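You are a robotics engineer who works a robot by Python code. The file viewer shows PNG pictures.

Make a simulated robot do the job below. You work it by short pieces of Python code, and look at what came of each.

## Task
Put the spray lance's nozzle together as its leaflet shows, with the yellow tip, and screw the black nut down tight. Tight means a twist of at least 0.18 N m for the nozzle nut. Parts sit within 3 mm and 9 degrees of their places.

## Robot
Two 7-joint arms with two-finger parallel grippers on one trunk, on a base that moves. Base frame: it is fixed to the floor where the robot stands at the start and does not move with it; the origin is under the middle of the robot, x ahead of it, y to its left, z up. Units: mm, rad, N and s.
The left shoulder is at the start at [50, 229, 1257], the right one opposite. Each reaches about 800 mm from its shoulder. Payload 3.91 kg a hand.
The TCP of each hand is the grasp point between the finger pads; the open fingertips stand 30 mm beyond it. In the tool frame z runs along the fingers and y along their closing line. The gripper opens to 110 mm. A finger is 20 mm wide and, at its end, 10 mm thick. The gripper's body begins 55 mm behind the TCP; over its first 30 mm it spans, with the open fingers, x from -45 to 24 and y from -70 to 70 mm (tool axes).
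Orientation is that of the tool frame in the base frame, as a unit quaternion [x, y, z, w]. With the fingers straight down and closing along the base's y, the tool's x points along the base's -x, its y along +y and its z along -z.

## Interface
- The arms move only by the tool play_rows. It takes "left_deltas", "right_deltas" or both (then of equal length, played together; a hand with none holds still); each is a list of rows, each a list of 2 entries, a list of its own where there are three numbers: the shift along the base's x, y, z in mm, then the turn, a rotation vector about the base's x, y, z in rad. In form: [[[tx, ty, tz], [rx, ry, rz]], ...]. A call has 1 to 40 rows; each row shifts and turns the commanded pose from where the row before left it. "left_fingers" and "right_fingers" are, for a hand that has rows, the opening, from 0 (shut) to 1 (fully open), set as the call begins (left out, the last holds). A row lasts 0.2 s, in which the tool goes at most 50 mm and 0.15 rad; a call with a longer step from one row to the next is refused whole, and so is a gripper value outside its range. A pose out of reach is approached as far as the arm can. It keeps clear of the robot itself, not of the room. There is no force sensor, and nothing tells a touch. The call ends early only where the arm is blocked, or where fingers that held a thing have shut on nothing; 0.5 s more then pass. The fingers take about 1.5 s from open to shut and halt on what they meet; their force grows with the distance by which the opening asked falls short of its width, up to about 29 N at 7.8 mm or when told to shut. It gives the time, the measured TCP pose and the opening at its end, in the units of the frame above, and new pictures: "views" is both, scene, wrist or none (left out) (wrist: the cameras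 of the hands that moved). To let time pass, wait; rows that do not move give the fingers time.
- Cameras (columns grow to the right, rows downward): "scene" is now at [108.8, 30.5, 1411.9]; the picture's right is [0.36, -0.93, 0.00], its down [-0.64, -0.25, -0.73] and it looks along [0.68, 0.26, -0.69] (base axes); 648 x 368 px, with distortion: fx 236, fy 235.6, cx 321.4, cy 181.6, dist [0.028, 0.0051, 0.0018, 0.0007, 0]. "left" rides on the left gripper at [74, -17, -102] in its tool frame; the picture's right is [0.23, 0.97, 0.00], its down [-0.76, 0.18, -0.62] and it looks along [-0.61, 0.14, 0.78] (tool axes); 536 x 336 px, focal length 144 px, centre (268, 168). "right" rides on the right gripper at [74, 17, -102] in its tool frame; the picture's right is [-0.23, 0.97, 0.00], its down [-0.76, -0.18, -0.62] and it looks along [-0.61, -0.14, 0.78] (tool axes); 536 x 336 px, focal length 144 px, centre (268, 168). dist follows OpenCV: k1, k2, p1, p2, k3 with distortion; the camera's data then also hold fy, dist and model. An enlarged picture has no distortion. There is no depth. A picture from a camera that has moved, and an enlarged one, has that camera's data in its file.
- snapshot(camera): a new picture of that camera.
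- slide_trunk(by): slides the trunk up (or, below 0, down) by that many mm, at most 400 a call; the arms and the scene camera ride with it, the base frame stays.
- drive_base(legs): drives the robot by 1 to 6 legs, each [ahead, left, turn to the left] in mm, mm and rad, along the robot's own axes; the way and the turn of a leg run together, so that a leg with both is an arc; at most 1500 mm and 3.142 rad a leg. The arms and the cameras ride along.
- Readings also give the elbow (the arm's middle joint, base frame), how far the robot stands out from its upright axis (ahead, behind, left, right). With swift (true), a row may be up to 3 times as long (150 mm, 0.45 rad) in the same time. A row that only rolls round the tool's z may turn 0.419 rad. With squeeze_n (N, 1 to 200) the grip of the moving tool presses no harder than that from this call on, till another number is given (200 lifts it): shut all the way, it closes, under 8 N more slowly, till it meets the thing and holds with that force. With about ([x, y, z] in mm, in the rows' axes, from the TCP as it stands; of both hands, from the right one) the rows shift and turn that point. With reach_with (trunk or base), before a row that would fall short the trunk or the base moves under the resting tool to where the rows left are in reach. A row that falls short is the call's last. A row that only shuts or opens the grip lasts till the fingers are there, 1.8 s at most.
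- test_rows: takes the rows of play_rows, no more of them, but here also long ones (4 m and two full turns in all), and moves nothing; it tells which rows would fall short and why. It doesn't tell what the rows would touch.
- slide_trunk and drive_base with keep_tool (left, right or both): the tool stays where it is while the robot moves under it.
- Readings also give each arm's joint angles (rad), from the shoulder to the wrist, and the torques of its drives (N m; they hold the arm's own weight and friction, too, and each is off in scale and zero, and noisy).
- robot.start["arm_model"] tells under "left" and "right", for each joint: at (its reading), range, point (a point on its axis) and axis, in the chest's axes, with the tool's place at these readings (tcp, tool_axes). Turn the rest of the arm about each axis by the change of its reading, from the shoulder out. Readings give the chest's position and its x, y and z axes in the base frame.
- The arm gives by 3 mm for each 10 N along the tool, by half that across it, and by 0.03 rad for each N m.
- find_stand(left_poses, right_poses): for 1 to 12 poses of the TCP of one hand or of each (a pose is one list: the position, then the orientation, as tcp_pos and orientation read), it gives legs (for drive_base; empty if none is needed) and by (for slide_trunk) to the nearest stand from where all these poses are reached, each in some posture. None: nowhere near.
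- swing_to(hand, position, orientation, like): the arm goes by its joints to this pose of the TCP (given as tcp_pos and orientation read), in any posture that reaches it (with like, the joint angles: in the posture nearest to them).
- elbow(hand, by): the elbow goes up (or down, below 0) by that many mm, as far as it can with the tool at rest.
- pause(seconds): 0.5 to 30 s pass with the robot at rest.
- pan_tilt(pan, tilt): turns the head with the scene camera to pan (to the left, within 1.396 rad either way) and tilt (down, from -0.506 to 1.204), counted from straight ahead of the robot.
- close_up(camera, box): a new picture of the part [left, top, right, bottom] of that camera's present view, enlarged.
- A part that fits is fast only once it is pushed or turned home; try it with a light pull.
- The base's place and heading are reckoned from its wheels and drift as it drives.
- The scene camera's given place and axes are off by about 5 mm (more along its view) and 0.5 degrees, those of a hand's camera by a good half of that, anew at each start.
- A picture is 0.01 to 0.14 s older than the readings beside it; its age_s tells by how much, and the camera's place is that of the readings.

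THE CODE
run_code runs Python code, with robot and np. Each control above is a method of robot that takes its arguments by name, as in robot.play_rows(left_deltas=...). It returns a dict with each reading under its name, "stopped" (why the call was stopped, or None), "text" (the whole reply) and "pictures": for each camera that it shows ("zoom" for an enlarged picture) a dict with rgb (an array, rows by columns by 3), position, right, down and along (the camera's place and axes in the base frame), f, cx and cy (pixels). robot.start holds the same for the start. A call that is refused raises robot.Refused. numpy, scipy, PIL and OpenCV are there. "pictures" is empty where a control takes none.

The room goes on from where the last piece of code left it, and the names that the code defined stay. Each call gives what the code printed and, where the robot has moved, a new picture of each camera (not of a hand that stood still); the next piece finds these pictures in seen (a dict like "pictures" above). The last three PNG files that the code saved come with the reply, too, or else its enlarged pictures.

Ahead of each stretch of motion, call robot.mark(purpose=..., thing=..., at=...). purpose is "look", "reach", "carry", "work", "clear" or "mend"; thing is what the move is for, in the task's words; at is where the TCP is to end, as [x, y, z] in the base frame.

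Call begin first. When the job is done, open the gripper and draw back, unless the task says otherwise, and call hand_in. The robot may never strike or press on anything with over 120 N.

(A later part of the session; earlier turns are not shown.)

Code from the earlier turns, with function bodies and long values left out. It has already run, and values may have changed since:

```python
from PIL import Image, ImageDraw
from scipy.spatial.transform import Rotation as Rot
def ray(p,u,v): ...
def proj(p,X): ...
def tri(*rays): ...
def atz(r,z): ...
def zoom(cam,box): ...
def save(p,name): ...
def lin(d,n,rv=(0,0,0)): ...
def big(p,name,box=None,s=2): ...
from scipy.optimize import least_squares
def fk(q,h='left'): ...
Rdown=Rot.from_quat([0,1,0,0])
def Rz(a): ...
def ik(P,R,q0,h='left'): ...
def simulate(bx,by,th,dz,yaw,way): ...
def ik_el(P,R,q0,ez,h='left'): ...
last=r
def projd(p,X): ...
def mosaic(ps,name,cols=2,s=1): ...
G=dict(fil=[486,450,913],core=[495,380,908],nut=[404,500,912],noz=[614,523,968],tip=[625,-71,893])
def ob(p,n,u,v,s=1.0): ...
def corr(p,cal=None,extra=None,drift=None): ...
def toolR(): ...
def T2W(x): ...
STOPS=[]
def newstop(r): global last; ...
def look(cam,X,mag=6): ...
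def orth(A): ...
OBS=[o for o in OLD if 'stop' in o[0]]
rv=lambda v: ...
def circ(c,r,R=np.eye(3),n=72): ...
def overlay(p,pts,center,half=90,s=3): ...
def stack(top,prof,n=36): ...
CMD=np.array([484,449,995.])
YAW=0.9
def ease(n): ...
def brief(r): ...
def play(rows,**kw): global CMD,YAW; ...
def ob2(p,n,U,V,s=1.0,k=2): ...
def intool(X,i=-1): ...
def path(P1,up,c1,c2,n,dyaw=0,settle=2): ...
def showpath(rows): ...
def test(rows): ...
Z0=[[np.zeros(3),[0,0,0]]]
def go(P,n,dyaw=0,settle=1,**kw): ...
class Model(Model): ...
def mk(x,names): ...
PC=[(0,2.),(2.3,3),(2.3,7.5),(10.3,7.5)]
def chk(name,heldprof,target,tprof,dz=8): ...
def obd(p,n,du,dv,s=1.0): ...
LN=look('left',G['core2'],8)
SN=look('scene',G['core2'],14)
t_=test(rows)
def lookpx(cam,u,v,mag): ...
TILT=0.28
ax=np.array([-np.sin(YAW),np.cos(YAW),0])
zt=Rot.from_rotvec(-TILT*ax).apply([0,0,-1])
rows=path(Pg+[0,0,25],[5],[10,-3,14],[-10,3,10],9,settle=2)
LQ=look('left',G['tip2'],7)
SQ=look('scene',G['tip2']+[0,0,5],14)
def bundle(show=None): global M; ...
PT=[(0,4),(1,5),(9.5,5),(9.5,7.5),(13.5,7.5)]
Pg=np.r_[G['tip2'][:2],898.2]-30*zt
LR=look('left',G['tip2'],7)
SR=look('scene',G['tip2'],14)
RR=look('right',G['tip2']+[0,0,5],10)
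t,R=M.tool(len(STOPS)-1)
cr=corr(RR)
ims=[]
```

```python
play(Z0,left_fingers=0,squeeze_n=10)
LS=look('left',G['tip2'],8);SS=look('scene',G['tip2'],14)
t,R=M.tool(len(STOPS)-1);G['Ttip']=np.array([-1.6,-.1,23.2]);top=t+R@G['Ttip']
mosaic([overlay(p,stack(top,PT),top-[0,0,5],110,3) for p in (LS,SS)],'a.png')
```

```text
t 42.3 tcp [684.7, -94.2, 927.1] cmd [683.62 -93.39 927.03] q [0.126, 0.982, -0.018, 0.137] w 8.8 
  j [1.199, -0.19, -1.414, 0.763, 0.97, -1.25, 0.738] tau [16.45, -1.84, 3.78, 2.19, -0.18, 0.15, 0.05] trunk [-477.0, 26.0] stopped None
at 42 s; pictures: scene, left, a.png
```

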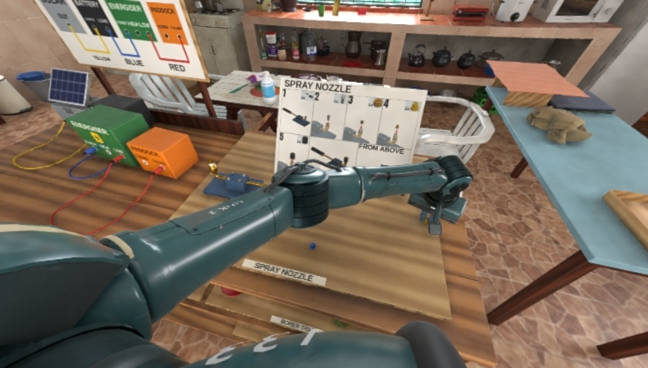

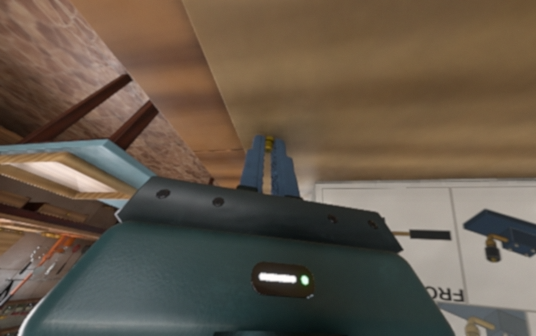

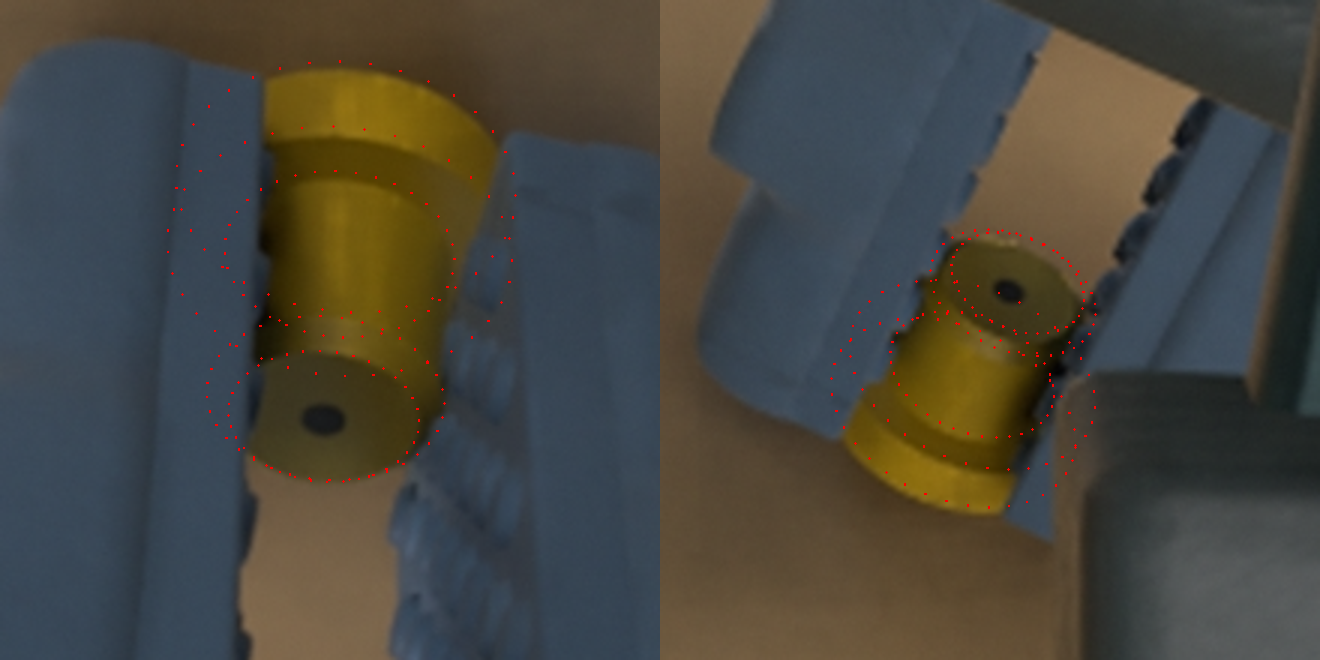

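```python
obd(LS,'Ttip',-1,1.3);obd(SS,'Ttip',-1.7,2,1.5)
Y1=0.93;Ph=np.r_[np.array([611.4,519.9])-7.95*np.array([np.cos(Y1),np.sin(Y1)]),1062]
rows=path(Ph+[0,0,8],[4,10],[-170,70,230],[-130,-150,70],26,dyaw=Y1-YAW,settle=0)+[[[0,0,-5],[0,0,0]],[[0,0,-3],[0,0,0]]]+Z0*2
showpath(rows);t_=test(rows);print(t_,max(np.linalg.norm(a) for a,b in rows))
if t_.startswith('every'):
    robot.mark(purpose="carry",thing="yellow tip",at=[round(Ph[0],1),round(Ph[1],1),1027.8])
    play(rows)
    LT=look('left',G['core2']+[0,0,18],6);ST=look('scene',G['core2']+[0,0,18],12);mosaic([LT,ST],'a.png',cols=1,s=2)
    ST2=look('scene',G['b1'],12);LT2=look('left',G['b1'],5);mosaic([LT2,ST2],'b.png')
```

```text
Traceback (most recent call last):
  File "code46", line 2, in <module>
    obd(LS,'Ttip',-1,1.3);obd(SS,'Ttip',-1.7,2,1.5)
    ~~~^^^^^^^^^^^^^^^^^^
  File "code35", line 3, in obd
    u,v=proj(M.cam(p),M.pt(n,p['stop']));ob(p,n,u+du,v+dv,s)
                      ~~~~^^^^^^^^^^^^^
  File "code19", line 34, in pt
    t,R=s.tool(i);return t+R@s.pts[n]
                             ~~~~~^^^
KeyError: 'Ttip'
at 42 s; pictures: none, as the robot has not moved
```

```python
M.pts['Ttip']=G['Ttip']
obd(LS,'Ttip',-1,1.3);obd(SS,'Ttip',-1.7,2,1.5)
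Y1=0.93;Ph=np.r_[np.array([611.4,519.9])-7.95*np.array([np.cos(Y1),np.sin(Y1)]),1062]
rows=path(Ph+[0,0,8],[4,10],[-170,70,230],[-130,-150,70],26,dyaw=Y1-YAW,settle=0)+[[[0,0,-5],[0,0,0]],[[0,0,-3],[0,0,0]]]+Z0*2
showpath(rows);t_=test(rows);print(t_,max(np.linalg.norm(a) for a,b in rows))
if t_.startswith('every'):
    robot.mark(purpose="carry",thing="yellow tip",at=[round(Ph[0],1),round(Ph[1],1),1027.8])
    play(rows)
    LT=look('left',G['core2']+[0,0,18],6);ST=look('scene',G['core2']+[0,0,18],12);mosaic([LT,ST],'a.png',cols=1,s=2)
    ST2=look('scene',G['b1'],12);LT2=look('left',G['b1'],5);mosaic([LT2,ST2],'b.png')
```

```text
[[684.0, -93.0, 931.0], [684.0, -93.0, 941.0], [672.0, -88.0, 956.0], [660.0, -81.0, 973.0], [646.0, -71.0, 991.0], [631.0, -58.0, 1010.0], [615.0, -41.0, 1029.0], [600.0, -20.0, 1048.0], [585.0, 4.0, 1065.0], [571.0, 32.0, 1080.0], [559.0, 64.0, 1093.0], [548.0, 97.0, 1103.0], [540.0, 133.0, 1111.0], [534.0, 169.0, 1117.0], [530.0, 206.0, 1120.0], [529.0, 242.0, 1121.0], [529.0, 278.0, 1120.0], [532.0, 312.0, 1118.0], [536.0, 345.0, 1115.0], [542.0, 375.0, 1110.0], [550.0, 403.0, 1105.0], [558.0, 428.0, 1099.0], [567.0, 450.0, 1093.0], [576.0, 469.0, 1087.0], [586.0, 485.0, 1082.0], [594.0, 497.0, 1077.0], [601.0, 507.0, 1073.0], [607.0, 514.0, 1070.0], [607.0, 514.0, 1065.0], [607.0, 514.0, 1062.0], [607.0, 514.0, 1062.0], [607.0, 514.0, 1062.0]]
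every row is in reach 37.286224998645096
t 48.8 tcp [606.3, 514.5, 1063.3] cmd [ 606.65  513.53 1062.  ] q [-0.445, 0.885, 0.062, 0.123] w 8.8 
  j [1.312, 1.25, -1.267, 1.478, 1.232, -1.508, 1.15] tau [11.88, 4.0, 6.31, 0.75, -0.26, 0.1, 0.05] trunk [-477.0, 26.0] stopped None
at 49 s; pictures: scene, left, a.png, b.png
```

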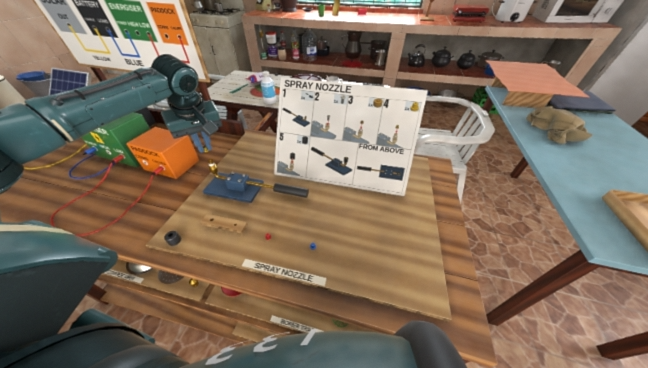

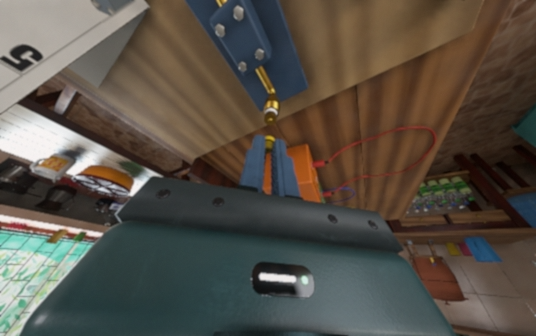

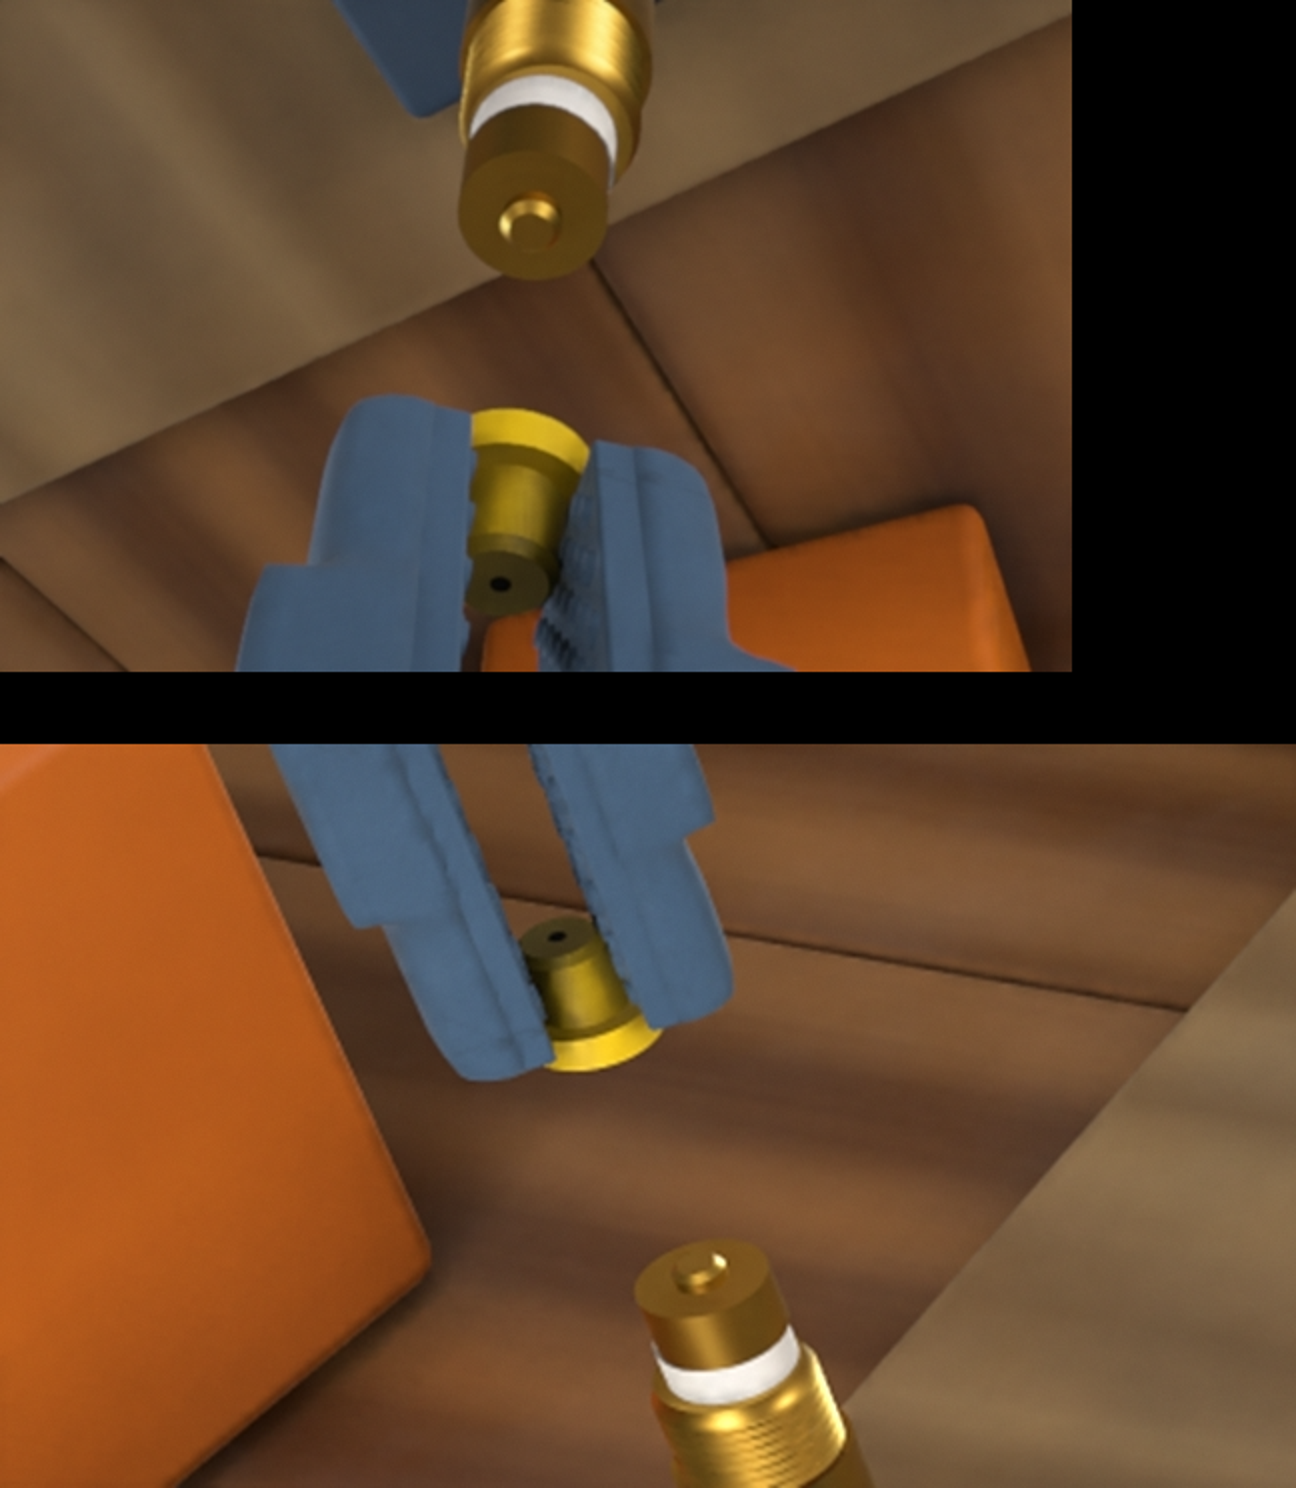

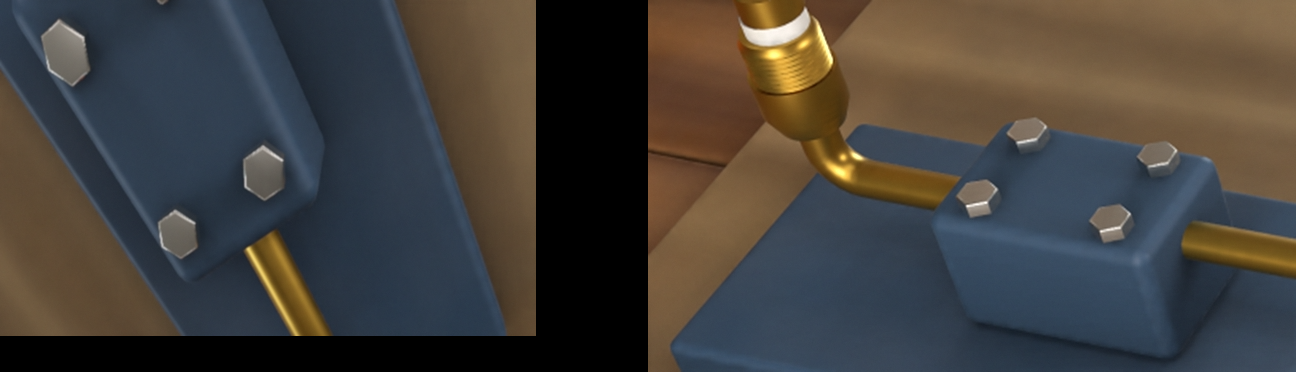

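```python
ob2(LT,'core2',529.5,230);ob2(ST,'core2',699,1264-744,1.2);ob2(LT,'Ttip',500.5,584,.6);ob2(ST,'Ttip',557,937-744,.6)
ob2(ST,'F++',555,1060-744,1.5);ob2(LT,'F++',595,440)
ob(LT2,'b1',264,172.5);ob(LT2,'b2',177.5,235);ob(LT2,'b4',66,53);ob(ST2,'b1',977-648,192);ob(ST2,'b2',1027-648,129);ob(ST2,'b4',1157-648,153)
bundle(['core2','Ttip','fil2','noz']);t,R=M.tool(len(STOPS)-1);top=t+R@G['Ttip'];print('held top',top,'shift',G['core2']-top)
PC2=PC+[(15.3,7.5)]
mosaic([overlay(LT,stack(top,PT),top-[0,0,6],70,4.5),overlay(ST,stack(top,PT),top-[0,0,6],70,4.5),overlay(LT,stack(G['core2'],PC2),G['core2']-[0,0,6],70,4.5),overlay(ST,stack(G['core2'],PC2),G['core2']-[0,0,6],70,4.5)],'a.png')
```

```text
Ttip [-2.08 -0.09 23.85] [0.62 0.14 1.  ]
core2 [611.66 519.74 994.19] [0.37 0.49 0.66]
fil2 [611.15 520.18 984.08] [0.32 0.38 0.59]
noz [610.59 519.93 979.59] [0.33 0.37 0.55]
tool [ 606.67  514.26 1063.11] [ 0.162  0.219 -0.962] rms 0.4 []
held top [ 611.804  521.027 1040.726] shift [ -0.144  -1.283 -46.532]
at 49 s; pictures: a.png
```

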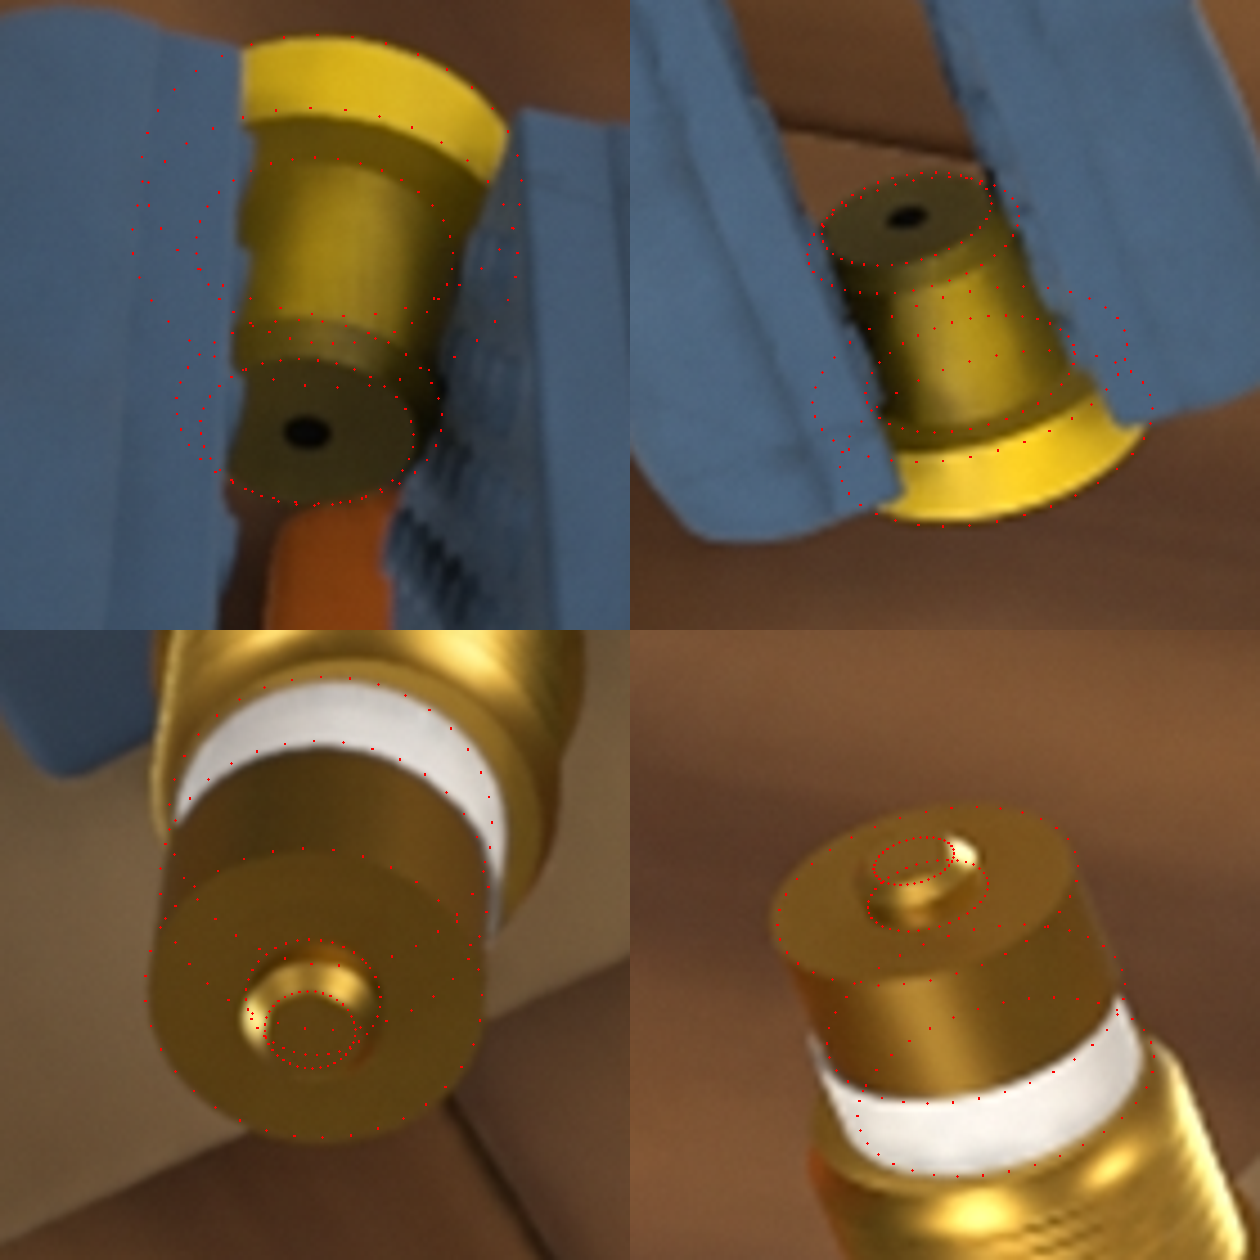

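```python
d=np.array([606.5,512.9,1035])-CMD
play([[d*s,[0,0,0]] for s in ease(6)]+[[[0,0,-1.7],[0,0,0]],[[0,0,-1],[0,0,0]]]+Z0*3)
LU,SU=chk('Ttip',PT,G['core2'],PC2,dz=2)
```

```text
t 51.1 tcp [605.3, 511.9, 1031.9] cmd [ 606.5  512.9 1032.3] q [-0.445, 0.885, 0.062, 0.123] w 8.8 
  j [1.25, 1.248, -1.283, 1.478, 1.216, -1.433, 1.173] tau [11.82, 4.65, 6.23, 0.54, -0.23, 0.04, 0.03] trunk [-477.0, 26.0] stopped None
held top [ 610.429  518.694 1009.527] target [611.66  519.744 994.194]
at 51 s; pictures: scene, left, a.png
```

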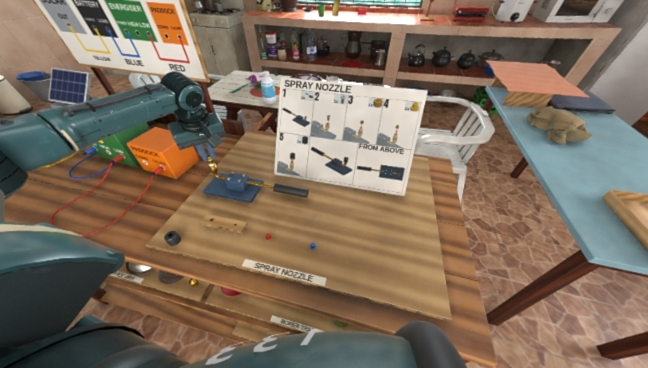

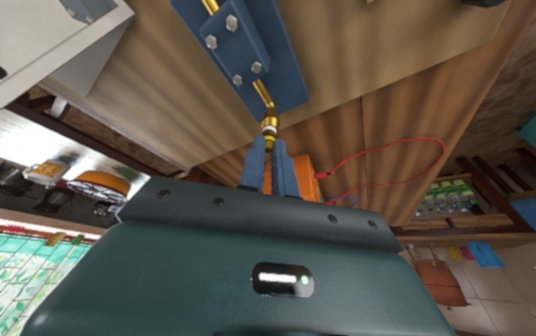

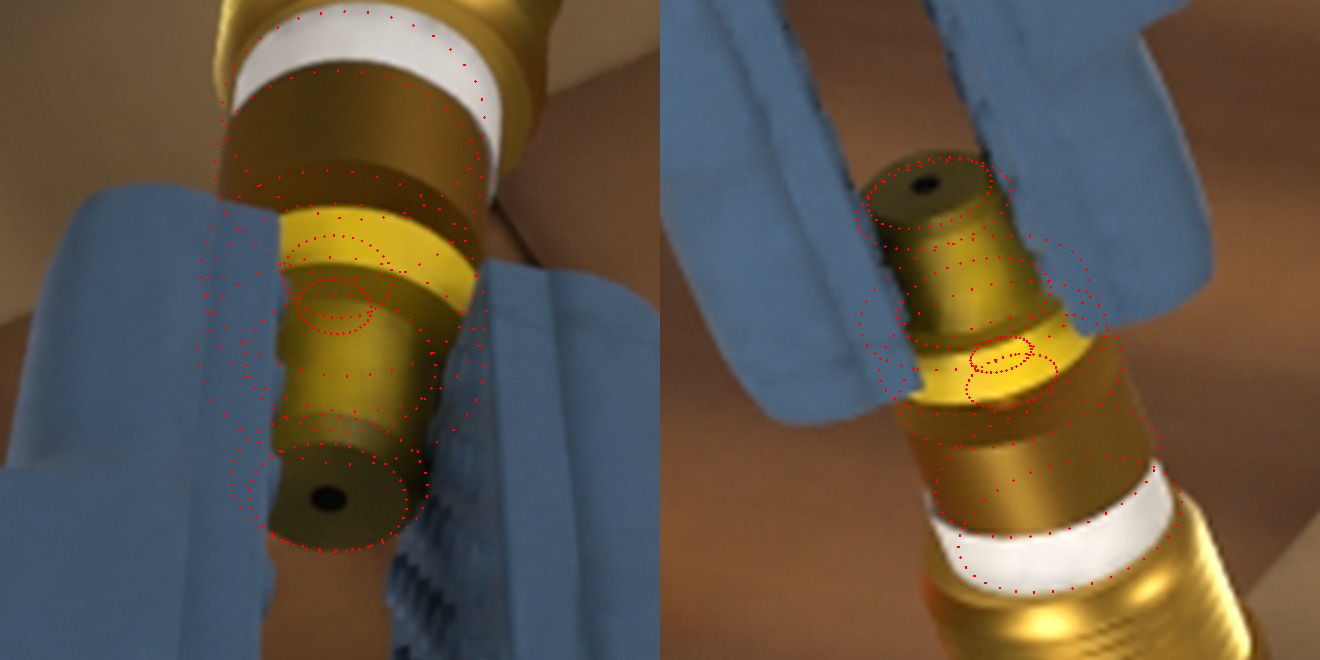

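```python
from scipy.ndimage import map_coordinates,gaussian_filter
def ringfit(p,X,edges=((0,7.5,1),(5,7.5,-1)),span=1.15,rng=12):
    c=M.cam(p);I=gaussian_filter(np.array(p['rgb'],float)[:,:,2],.7);v=c['position']-X;a0=np.arctan2(v[1],v[0]);a=a0+np.linspace(-span,span,41);S=[]
    for dz,r,sg in edges:
        P=np.array([proj(c,X+[r*np.cos(b),r*np.sin(b),-dz]) for b in a]);T=np.gradient(P,axis=0);N=np.c_[T[:,1],-T[:,0]];N/=np.linalg.norm(N,axis=1)[:,None]
        dn=proj(c,X-[0,0,1])-proj(c,X);N*=np.sign(N[20]@dn)*sg;S.append((P,N))
    P=np.vstack([s[0] for s in S]);N=np.vstack([s[1] for s in S])
    def sc(d):
        A=P+d+N;B=P+d-N;return np.mean(map_coordinates(I,A[:,::-1].T,order=1,mode='nearest')-map_coordinates(I,B[:,::-1].T,order=1,mode='nearest'))
    best=max(((sc(np.array([i,j])),i,j) for i in range(-rng,rng+1) for j in range(-rng,rng+1)))
    best=max(((sc(np.array([i,j])),i,j) for i in best[1]+np.linspace(-1,1,21) for j in best[2]+np.linspace(-1,1,21)))
    return proj(c,X)+best[1:],np.round(best,2)
G['ring']=G['fil2']+[0,0,.6]
for p in (LN,SN,LT,ST,LU,SU):
    uv,b=ringfit(p,G['ring']);print(p['cam'],p['stop'],b);ob(p,'ring',uv[0],uv[1],.5)
obd(SU,'Ttip',-1,-8.5/3,.6);obd(LU,'Ttip',0,0,.6)
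LU2=look('left',G['b1'],5);mosaic([LU2],'a.png')
bundle(['ring','core2','Ttip']);t,R=M.tool(len(STOPS)-1);top=t+R@G['Ttip'];print('held top',top,'shift',G['core2']-top,G['ring']-top)
```

```text
left 15 [72.09 -2.6  -4.2 ]
scene 15 [88.64  1.7   0.6 ]
left 20 [85.44 -1.6  -2.2 ]
scene 20 [100.49   1.6    1.2 ]
left 21 [73.26  0.2  -9.4 ]
scene 21 [95.35  1.8   2.3 ]
Ttip [-1.84 -0.15 23.5 ] [0.51 0.11 0.84]
core2 [611.62 519.74 994.05] [0.34 0.46 0.65]
ring [611.16 519.62 984.42] [0.29 0.36 0.52]
tool [ 605.73  512.3  1032.33] [ 0.162  0.22  -0.962] rms 0.41 []
held top [ 610.715  518.806 1010.226] shift [  0.903   0.935 -16.178] [  0.443   0.811 -25.811]
at 51 s; pictures: a.png
```

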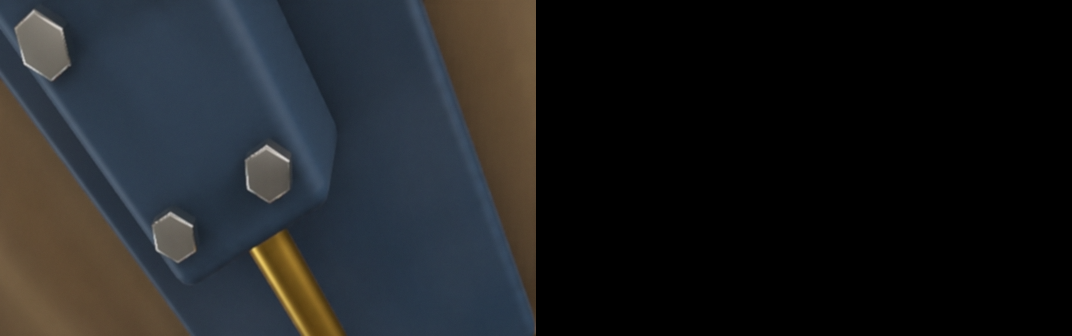

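```python
play([[[.35,.45,-.5],[0,0,0]],[[0,0,-.7],[0,0,0]],[[0,0,-.9],[0,0,0]],[[0,0,-1],[0,0,0]],[[-.2,-.2,-1],[0,0,0]],[[0,0,-.5],[0,0,0]]]+Z0*2)
LV=look('left',G['core2'],8);SV=look('scene',G['core2'],14)
for p in (LV,SV):
    uv,b=ringfit(p,G['ring']);print(p['cam'],p['stop'],b);ob(p,'ring',uv[0],uv[1],.5)
bundle(['ring']);t,R=M.tool(len(STOPS)-1);top=t+R@G['Ttip'];print('held top',top,top-G['ring'])
pts=stack(G['ring']+[0,0,21.5],PT+[(21.5,7.5)])
mosaic([overlay(LV,pts,G['core2'],132,2.5),overlay(SV,pts,G['core2'],110,3)],'a.png')
```

```text
t 52.8 tcp [606.7, 513.9, 1026.8] cmd [ 606.65  513.15 1027.7 ] q [-0.445, 0.885, 0.061, 0.123] w 8.8 
  j [1.304, 1.251, -1.367, 1.475, 1.236, -1.403, 1.182] tau [11.1, 3.92, 5.91, 0.62, -0.15, -0.02, 0.03] trunk [-477.0, 26.0] stopped None
left 22 [66.75 -2.4   4.1 ]
scene 22 [92.14 -1.3  -2.4 ]
ring [611.2  519.64 984.5 ] [0.28 0.36 0.51]
tool [ 606.33  513.69 1026.48] [ 0.164  0.219 -0.962] rms 0.4 []
held top [ 611.343  520.159 1004.387] [ 0.139  0.516 19.891]
at 53 s; pictures: scene, left, a.png
```

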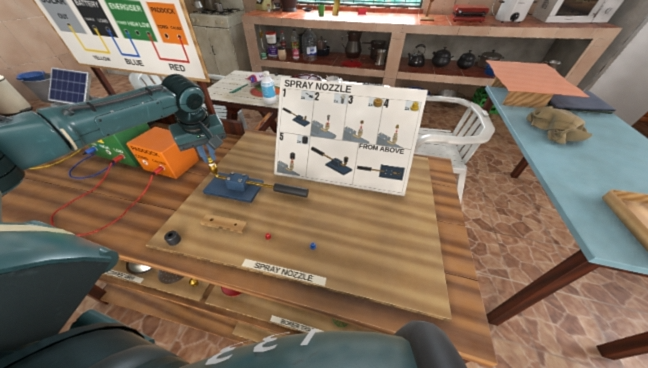

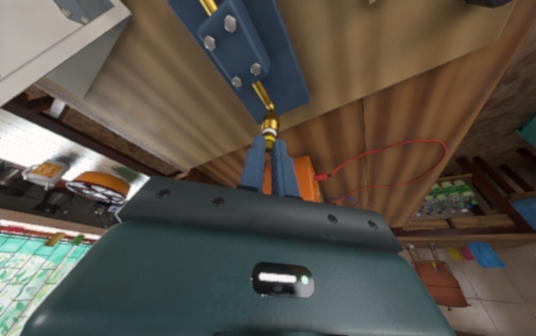

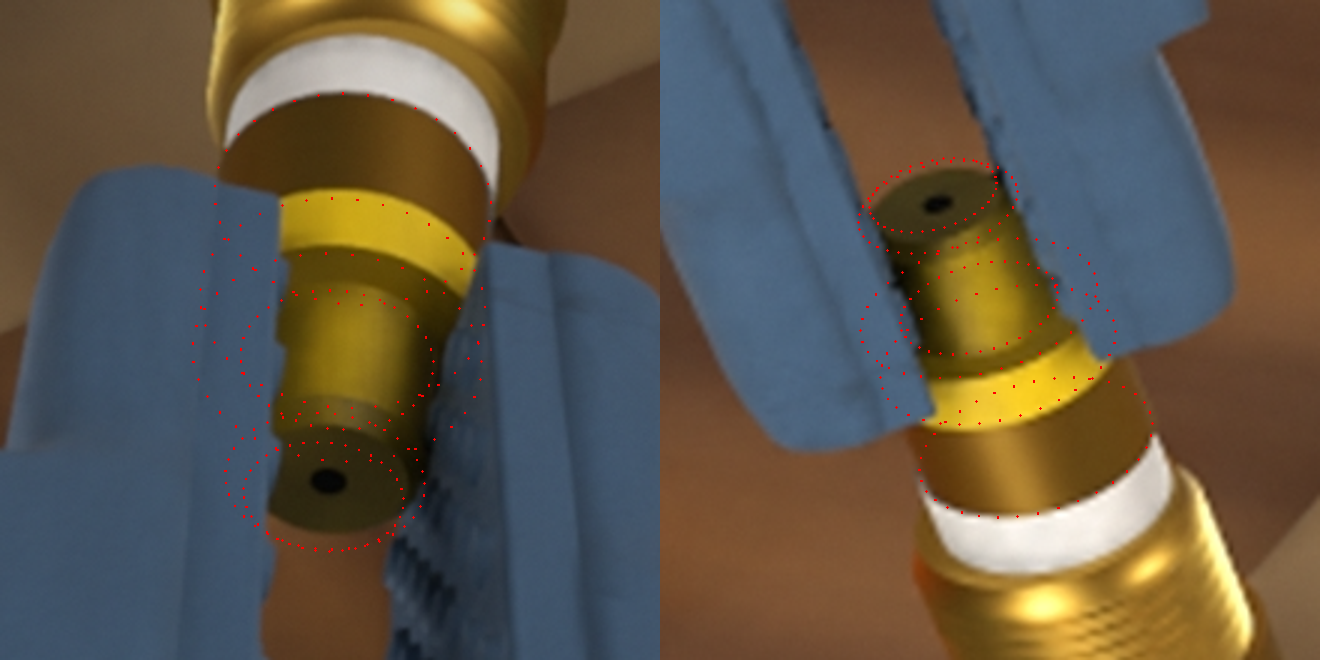

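```python
robot.mark(purpose="clear",thing="yellow tip",at=[606.6,513.1,1055])
play(Z0,left_fingers=0.48)
G['tip3']=G['ring']+[0,0,20.7]
LW=look('left',G['core2'],8);SW=look('scene',G['core2'],14);mosaic([LW,SW],'a.png',cols=1,s=2)
```

```text
t 53.8 tcp [606.2, 512.8, 1027.0] cmd [ 606.65  513.15 1027.7 ] q [-0.445, 0.885, 0.061, 0.123] w 53.2 
  j [1.302, 1.251, -1.368, 1.475, 1.234, -1.401, 1.183] tau [11.34, 3.6, 6.2, 0.44, -0.24, 0.07, 0.02] trunk [-477.0, 26.0] stopped None
at 54 s; pictures: scene, left, a.png
```

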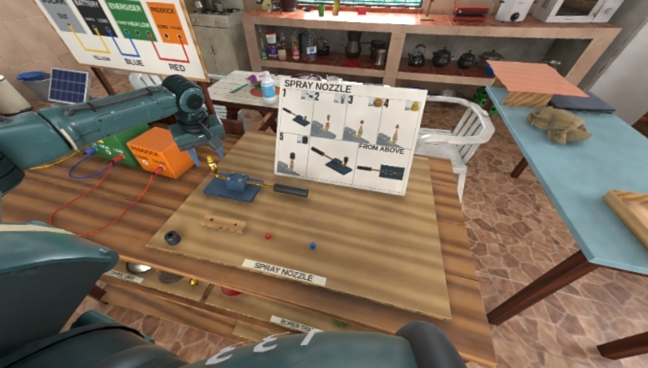

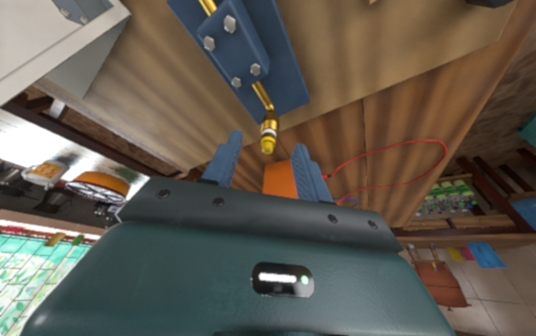

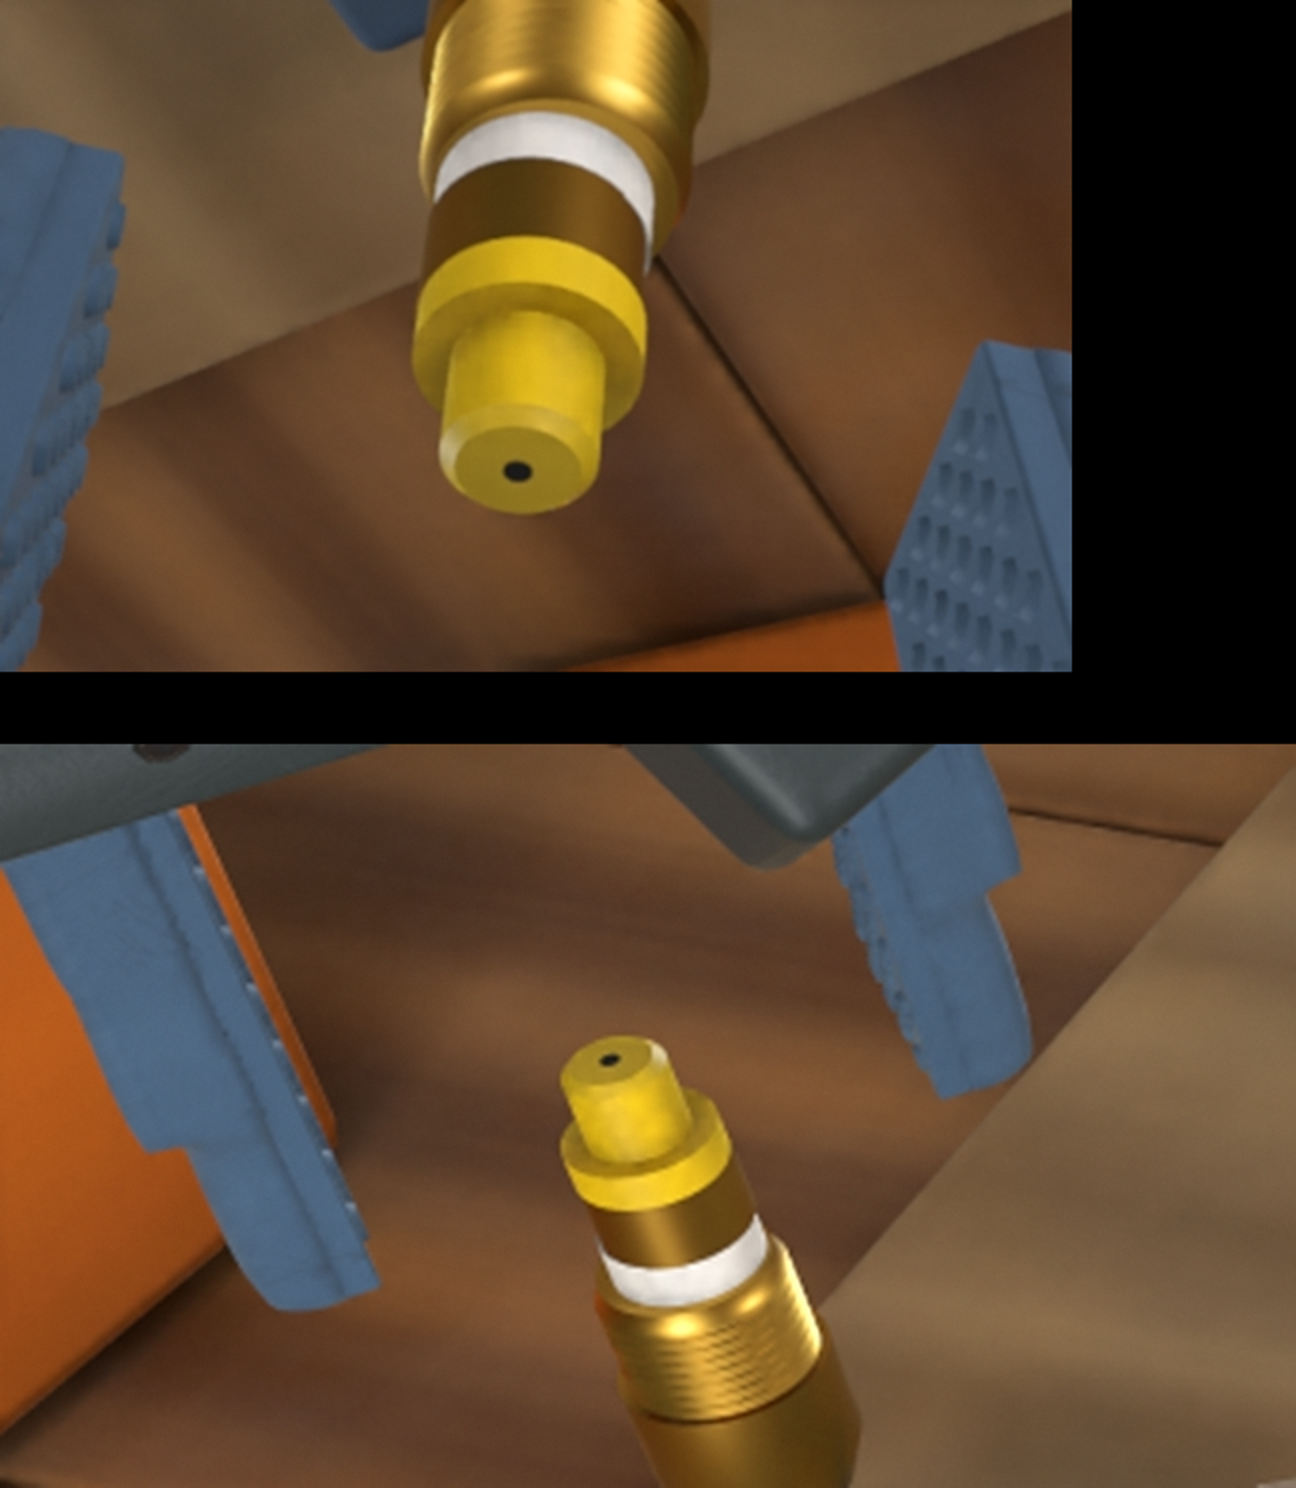

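```python
ob2(LW,'tip3',517.5,471,.6);ob2(SW,'tip3',609.5,1060-744,.6);ob2(SW,'F++',381,1286-744,1.5);ob2(SW,'F+-',943,1100-744,1.5)
for p in (LW,SW):
    uv,b=ringfit(p,G['ring']);ob(p,'ring',uv[0],uv[1],.5)
bundle(['ring','tip3','nut','noz'])
C=np.array([115,1,1256.4]);qn=np.array(last['left_joint angles']);Rn=toolR().as_matrix()
q1,e=ik(CMD+[0,0,35]-C,Rn,qn)
PN0=np.array([405.3,498.4,990]);YN=1.8
q2,e=ik_el(PN0-C,(Rz(YN)*Rdown).as_matrix(),np.array([-.3,1.2,.2,2.0,1.2,-1.6,2]),-100);print(q1,q2,e)
for s in np.linspace(0,1,9):
    p,Rm,pts=fk(q1+(q2-q1)*s);print((p+C).round(),Rm[:,2].round(2),(pts[3]+C).round())
from scipy.spatial.transform import Slerp
RC=Rz(YAW+.25)*Rot.from_rotvec(-TILT*ax)*Rz(-.25)*Rdown;print(RC.as_quat(),YAW)
def with_turn(rows,k0,n,Ra,Rb):
    sl=Slerp([0,1],Rot.concatenate([Ra,Rb]));s=np.clip(np.r_[0,np.cumsum(ease(n))],0,1);Rs=sl(s);rows=[list(r) for r in rows]
    for i in range(n): rows[k0+i][1]=(Rs[i+1]*Rs[i].inv()).as_rotvec()
    return rows
rows=with_turn(path([405.3,498.4,975],[8,14],[-30,-15,50],[10,0,100],13,settle=0),2,13,RC,Rz(YN)*Rdown);showpath(rows)
print(test(rows+[[[0,0,-45],[0,0,0]],[[0,0,150],[0,0,0]],[[206,21,0],[0,0,1.0]],[[0,0,-65],[0,0,0]]]))
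```

```text
noz [610.64 519.89 979.6 ] [0.31 0.36 0.53]
nut [405.33 498.31 918.76] [0.28 0.43 0.6 ]
ring [611.25 519.64 984.55] [0.27 0.33 0.48]
tip3 [ 610.95  519.44 1005.53] [0.44 0.65 0.71]
tool [ 605.79  512.81 1026.78] [ 0.163  0.219 -0.962] rms 0.4 []
[ 1.365  1.254 -1.338  1.484  1.252 -1.49   1.16 ] [-0.666  1.151  0.678  1.98   1.258 -1.67   1.929] 1.8165755516793106e-05
[ 607.  513. 1063.] [ 0.16  0.22 -0.96] [ 279.  518. 1237.]
[ 596.  484. 1037.] [ 0.14  0.14 -0.98] [ 274.  517. 1213.]
[ 579.  463. 1015.] [ 0.12  0.07 -0.99] [ 263.  517. 1189.]
[557. 451. 997.] [ 0.1  0.  -1. ] [ 246.  517. 1168.]
[531. 447. 985.] [ 0.08 -0.04 -1.  ] [ 223.  517. 1152.]
[502. 452. 977.] [ 0.06 -0.07 -1.  ] [ 196.  517. 1142.]
[471. 464. 975.] [ 0.04 -0.07 -1.  ] [ 166.  518. 1139.]
[438. 480. 979.] [ 0.02 -0.05 -1.  ] [ 136.  518. 1144.]
[405. 498. 990.] [ 0.  0. -1.] [ 106.  518. 1156.]
[-0.444  0.885  0.063  0.125] 0.93
[[607.0, 513.0, 1036.0], [607.0, 513.0, 1050.0], [598.0, 510.0, 1060.0], [582.0, 507.0, 1068.0], [562.0, 504.0, 1074.0], [538.0, 502.0, 1075.0], [512.0, 501.0, 1072.0], [486.0, 500.0, 1065.0], [462.0, 499.0, 1054.0], [442.0, 499.0, 1040.0], [426.0, 498.0, 1024.0], [415.0, 498.0, 1007.0], [409.0, 498.0, 993.0], [406.0, 498.0, 982.0], [405.0, 498.0, 975.0]]
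every row is in reach
at 54 s; pictures: scene
```

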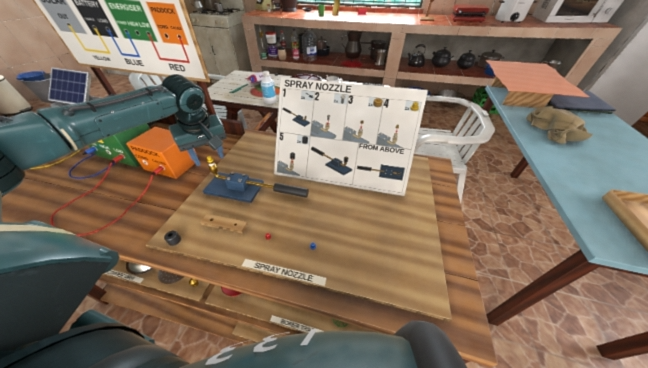

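```python
rows=with_turn(path([405.3,498.4,975],[6,12,14],[-25,-15,45],[10,0,105],15,settle=1),3,15,RC,Rz(YN)*Rdown)
robot.mark(purpose="reach",thing="black nut",at=[405.3,498.4,930])
play(rows);YAW=YN;print(last['left_elbow'])
LX=look('left',G['nut'],5);SX=look('scene',G['nut']+[0,0,10],9);SX2=look('scene',G['core2'],14);mosaic([LX,SX],'a.png',cols=1,s=2);mosaic([SX2],'b.png',cols=1)
```

```text
t 58.0 tcp [405.5, 500.0, 974.4] cmd [405.3 498.4 975. ] q [0.784, -0.621, -0.001, -0.001] w 53.2 
  j [1.114, 1.768, -1.496, 1.962, 1.504, -1.192, 2.016] tau [5.13, 6.37, 5.59, 0.39, 0.05, -0.07, -0.02] trunk [-477.0, 26.0] stopped None
[130.5, 535.1, 1274.8]
at 58 s; pictures: scene, left, a.png, b.png
```

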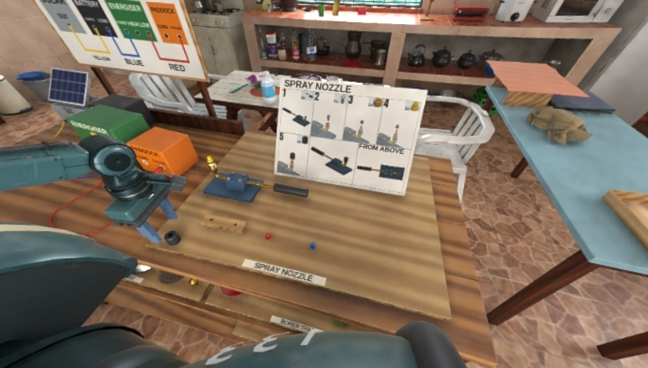

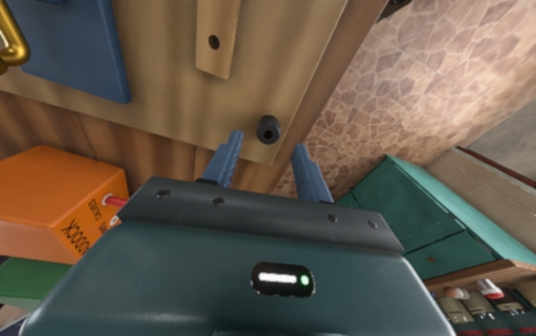

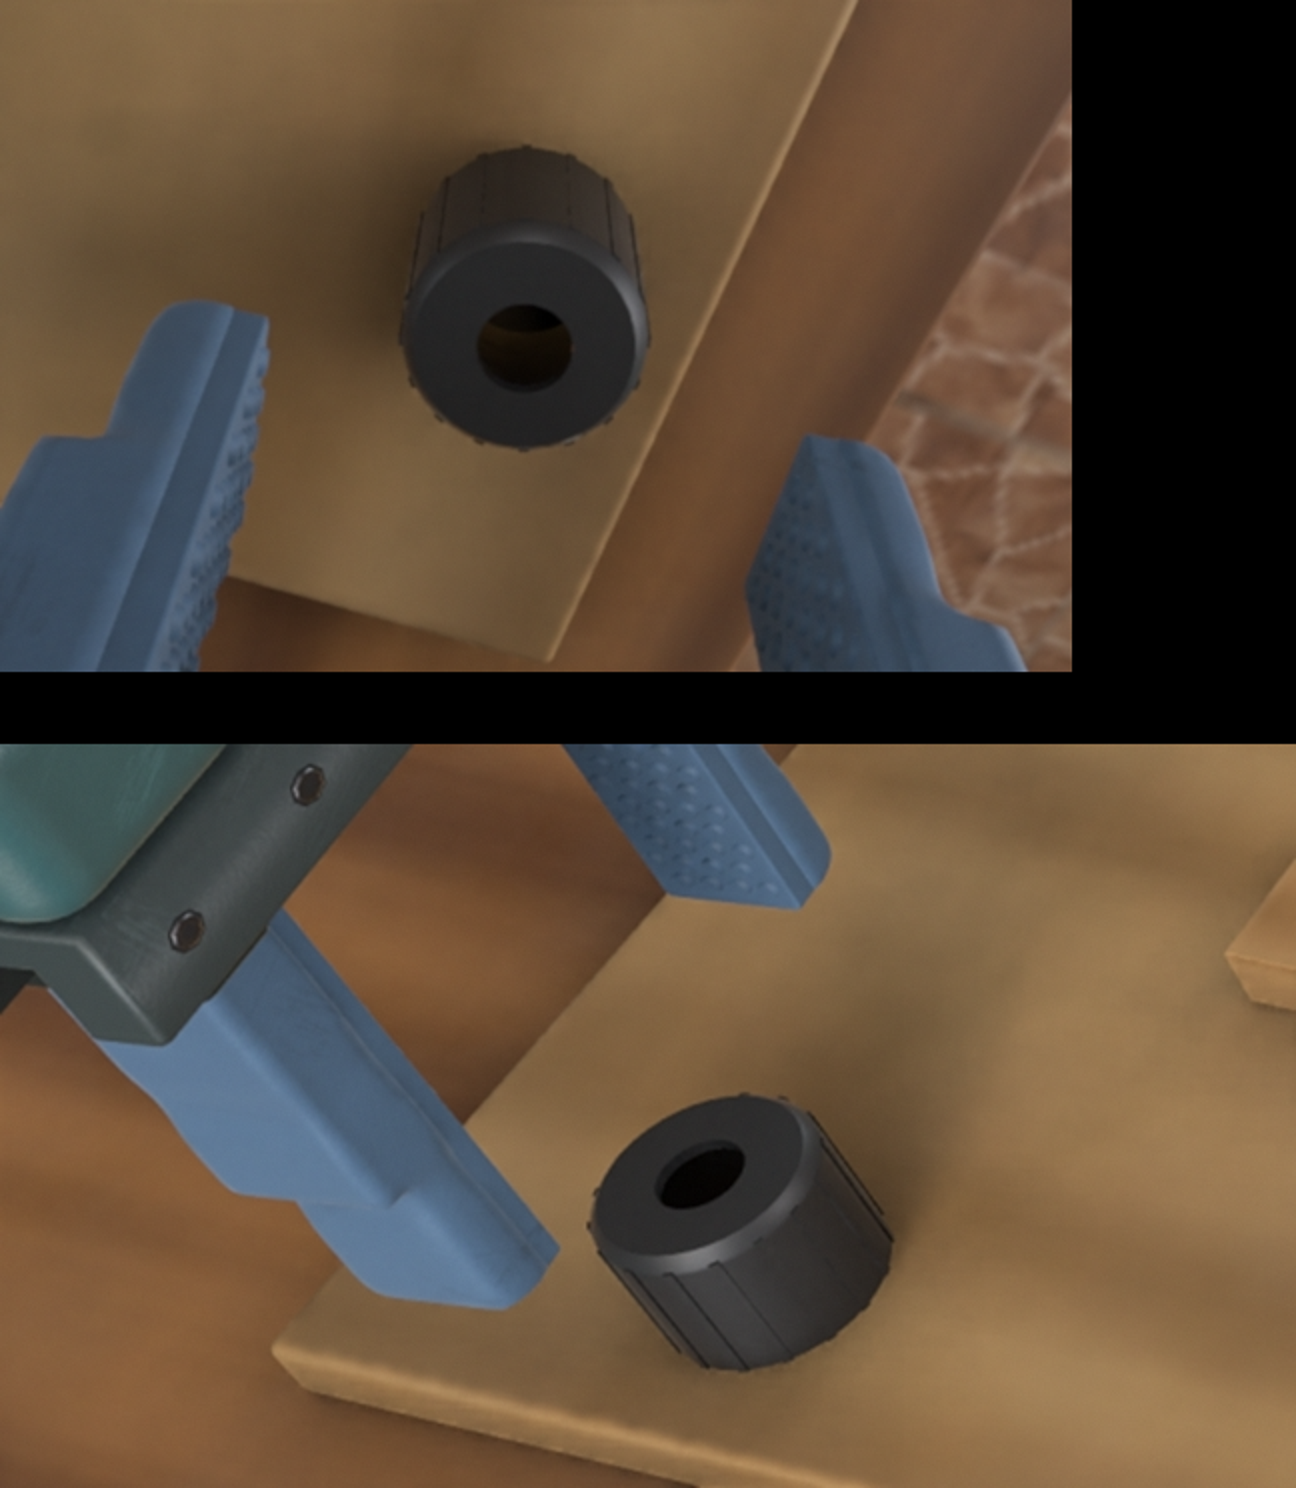

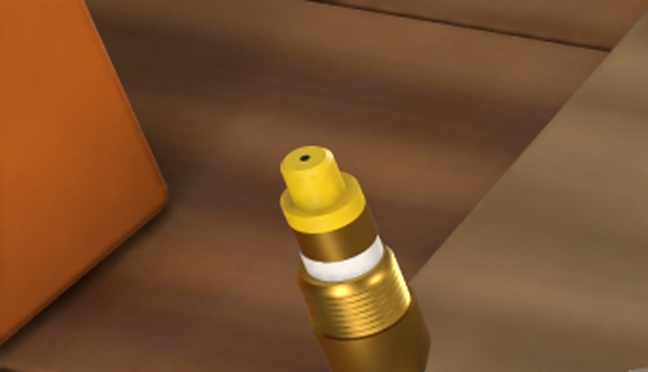

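```python
ob2(LX,'nut',525,348);ob2(SX,'nut',700,1174-744);ob2(SX,'F++',560,1249-744,1.2);ob2(SX,'F+-',798,910-744,1.5);ob2(SX,'F--',667,893-744,1.5);ob(SX2,'tip3',304,158,.6)
uv,b=ringfit(SX2,G['ring']);ob(SX2,'ring',uv[0],uv[1],.5)
bundle(['nut','tip3','ring'])
go(np.r_[G['nut'][:2],929],8,settle=2)
LY=look('left',G['nut'],5);SY=look('scene',G['nut'],9)
PN=[(0,5.8),(0,13.5),(1.5,15),(27,15)]
mosaic([overlay(p,stack(G['nut'],PN),G['nut']-[0,0,10],132,2.5) for p in (LY,SY)],'a.png');print(intool(G['nut']))
```

```text
nut [405.38 498.64 918.71] [0.25 0.37 0.53]
ring [611.24 519.68 984.57] [0.26 0.32 0.47]
tip3 [ 611.01  519.61 1005.44] [0.41 0.56 0.63]
tool [405.41 499.01 973.97] [-0.     0.003 -1.   ] rms 0.4 []
t 60.1 tcp [405.2, 499.4, 927.9] cmd [405.38 498.64 929.  ] q [0.784, -0.621, 0.0, -0.002] w 53.2 
  j [1.045, 1.705, -1.567, 1.908, 1.452, -1.061, 2.039] tau [5.38, 6.57, 5.19, 0.32, 0.01, -0.05, 0.06] trunk [-477.0, 26.0] stopped None
[0.802 0.015 9.183]
at 60 s; pictures: scene, left, a.png
```

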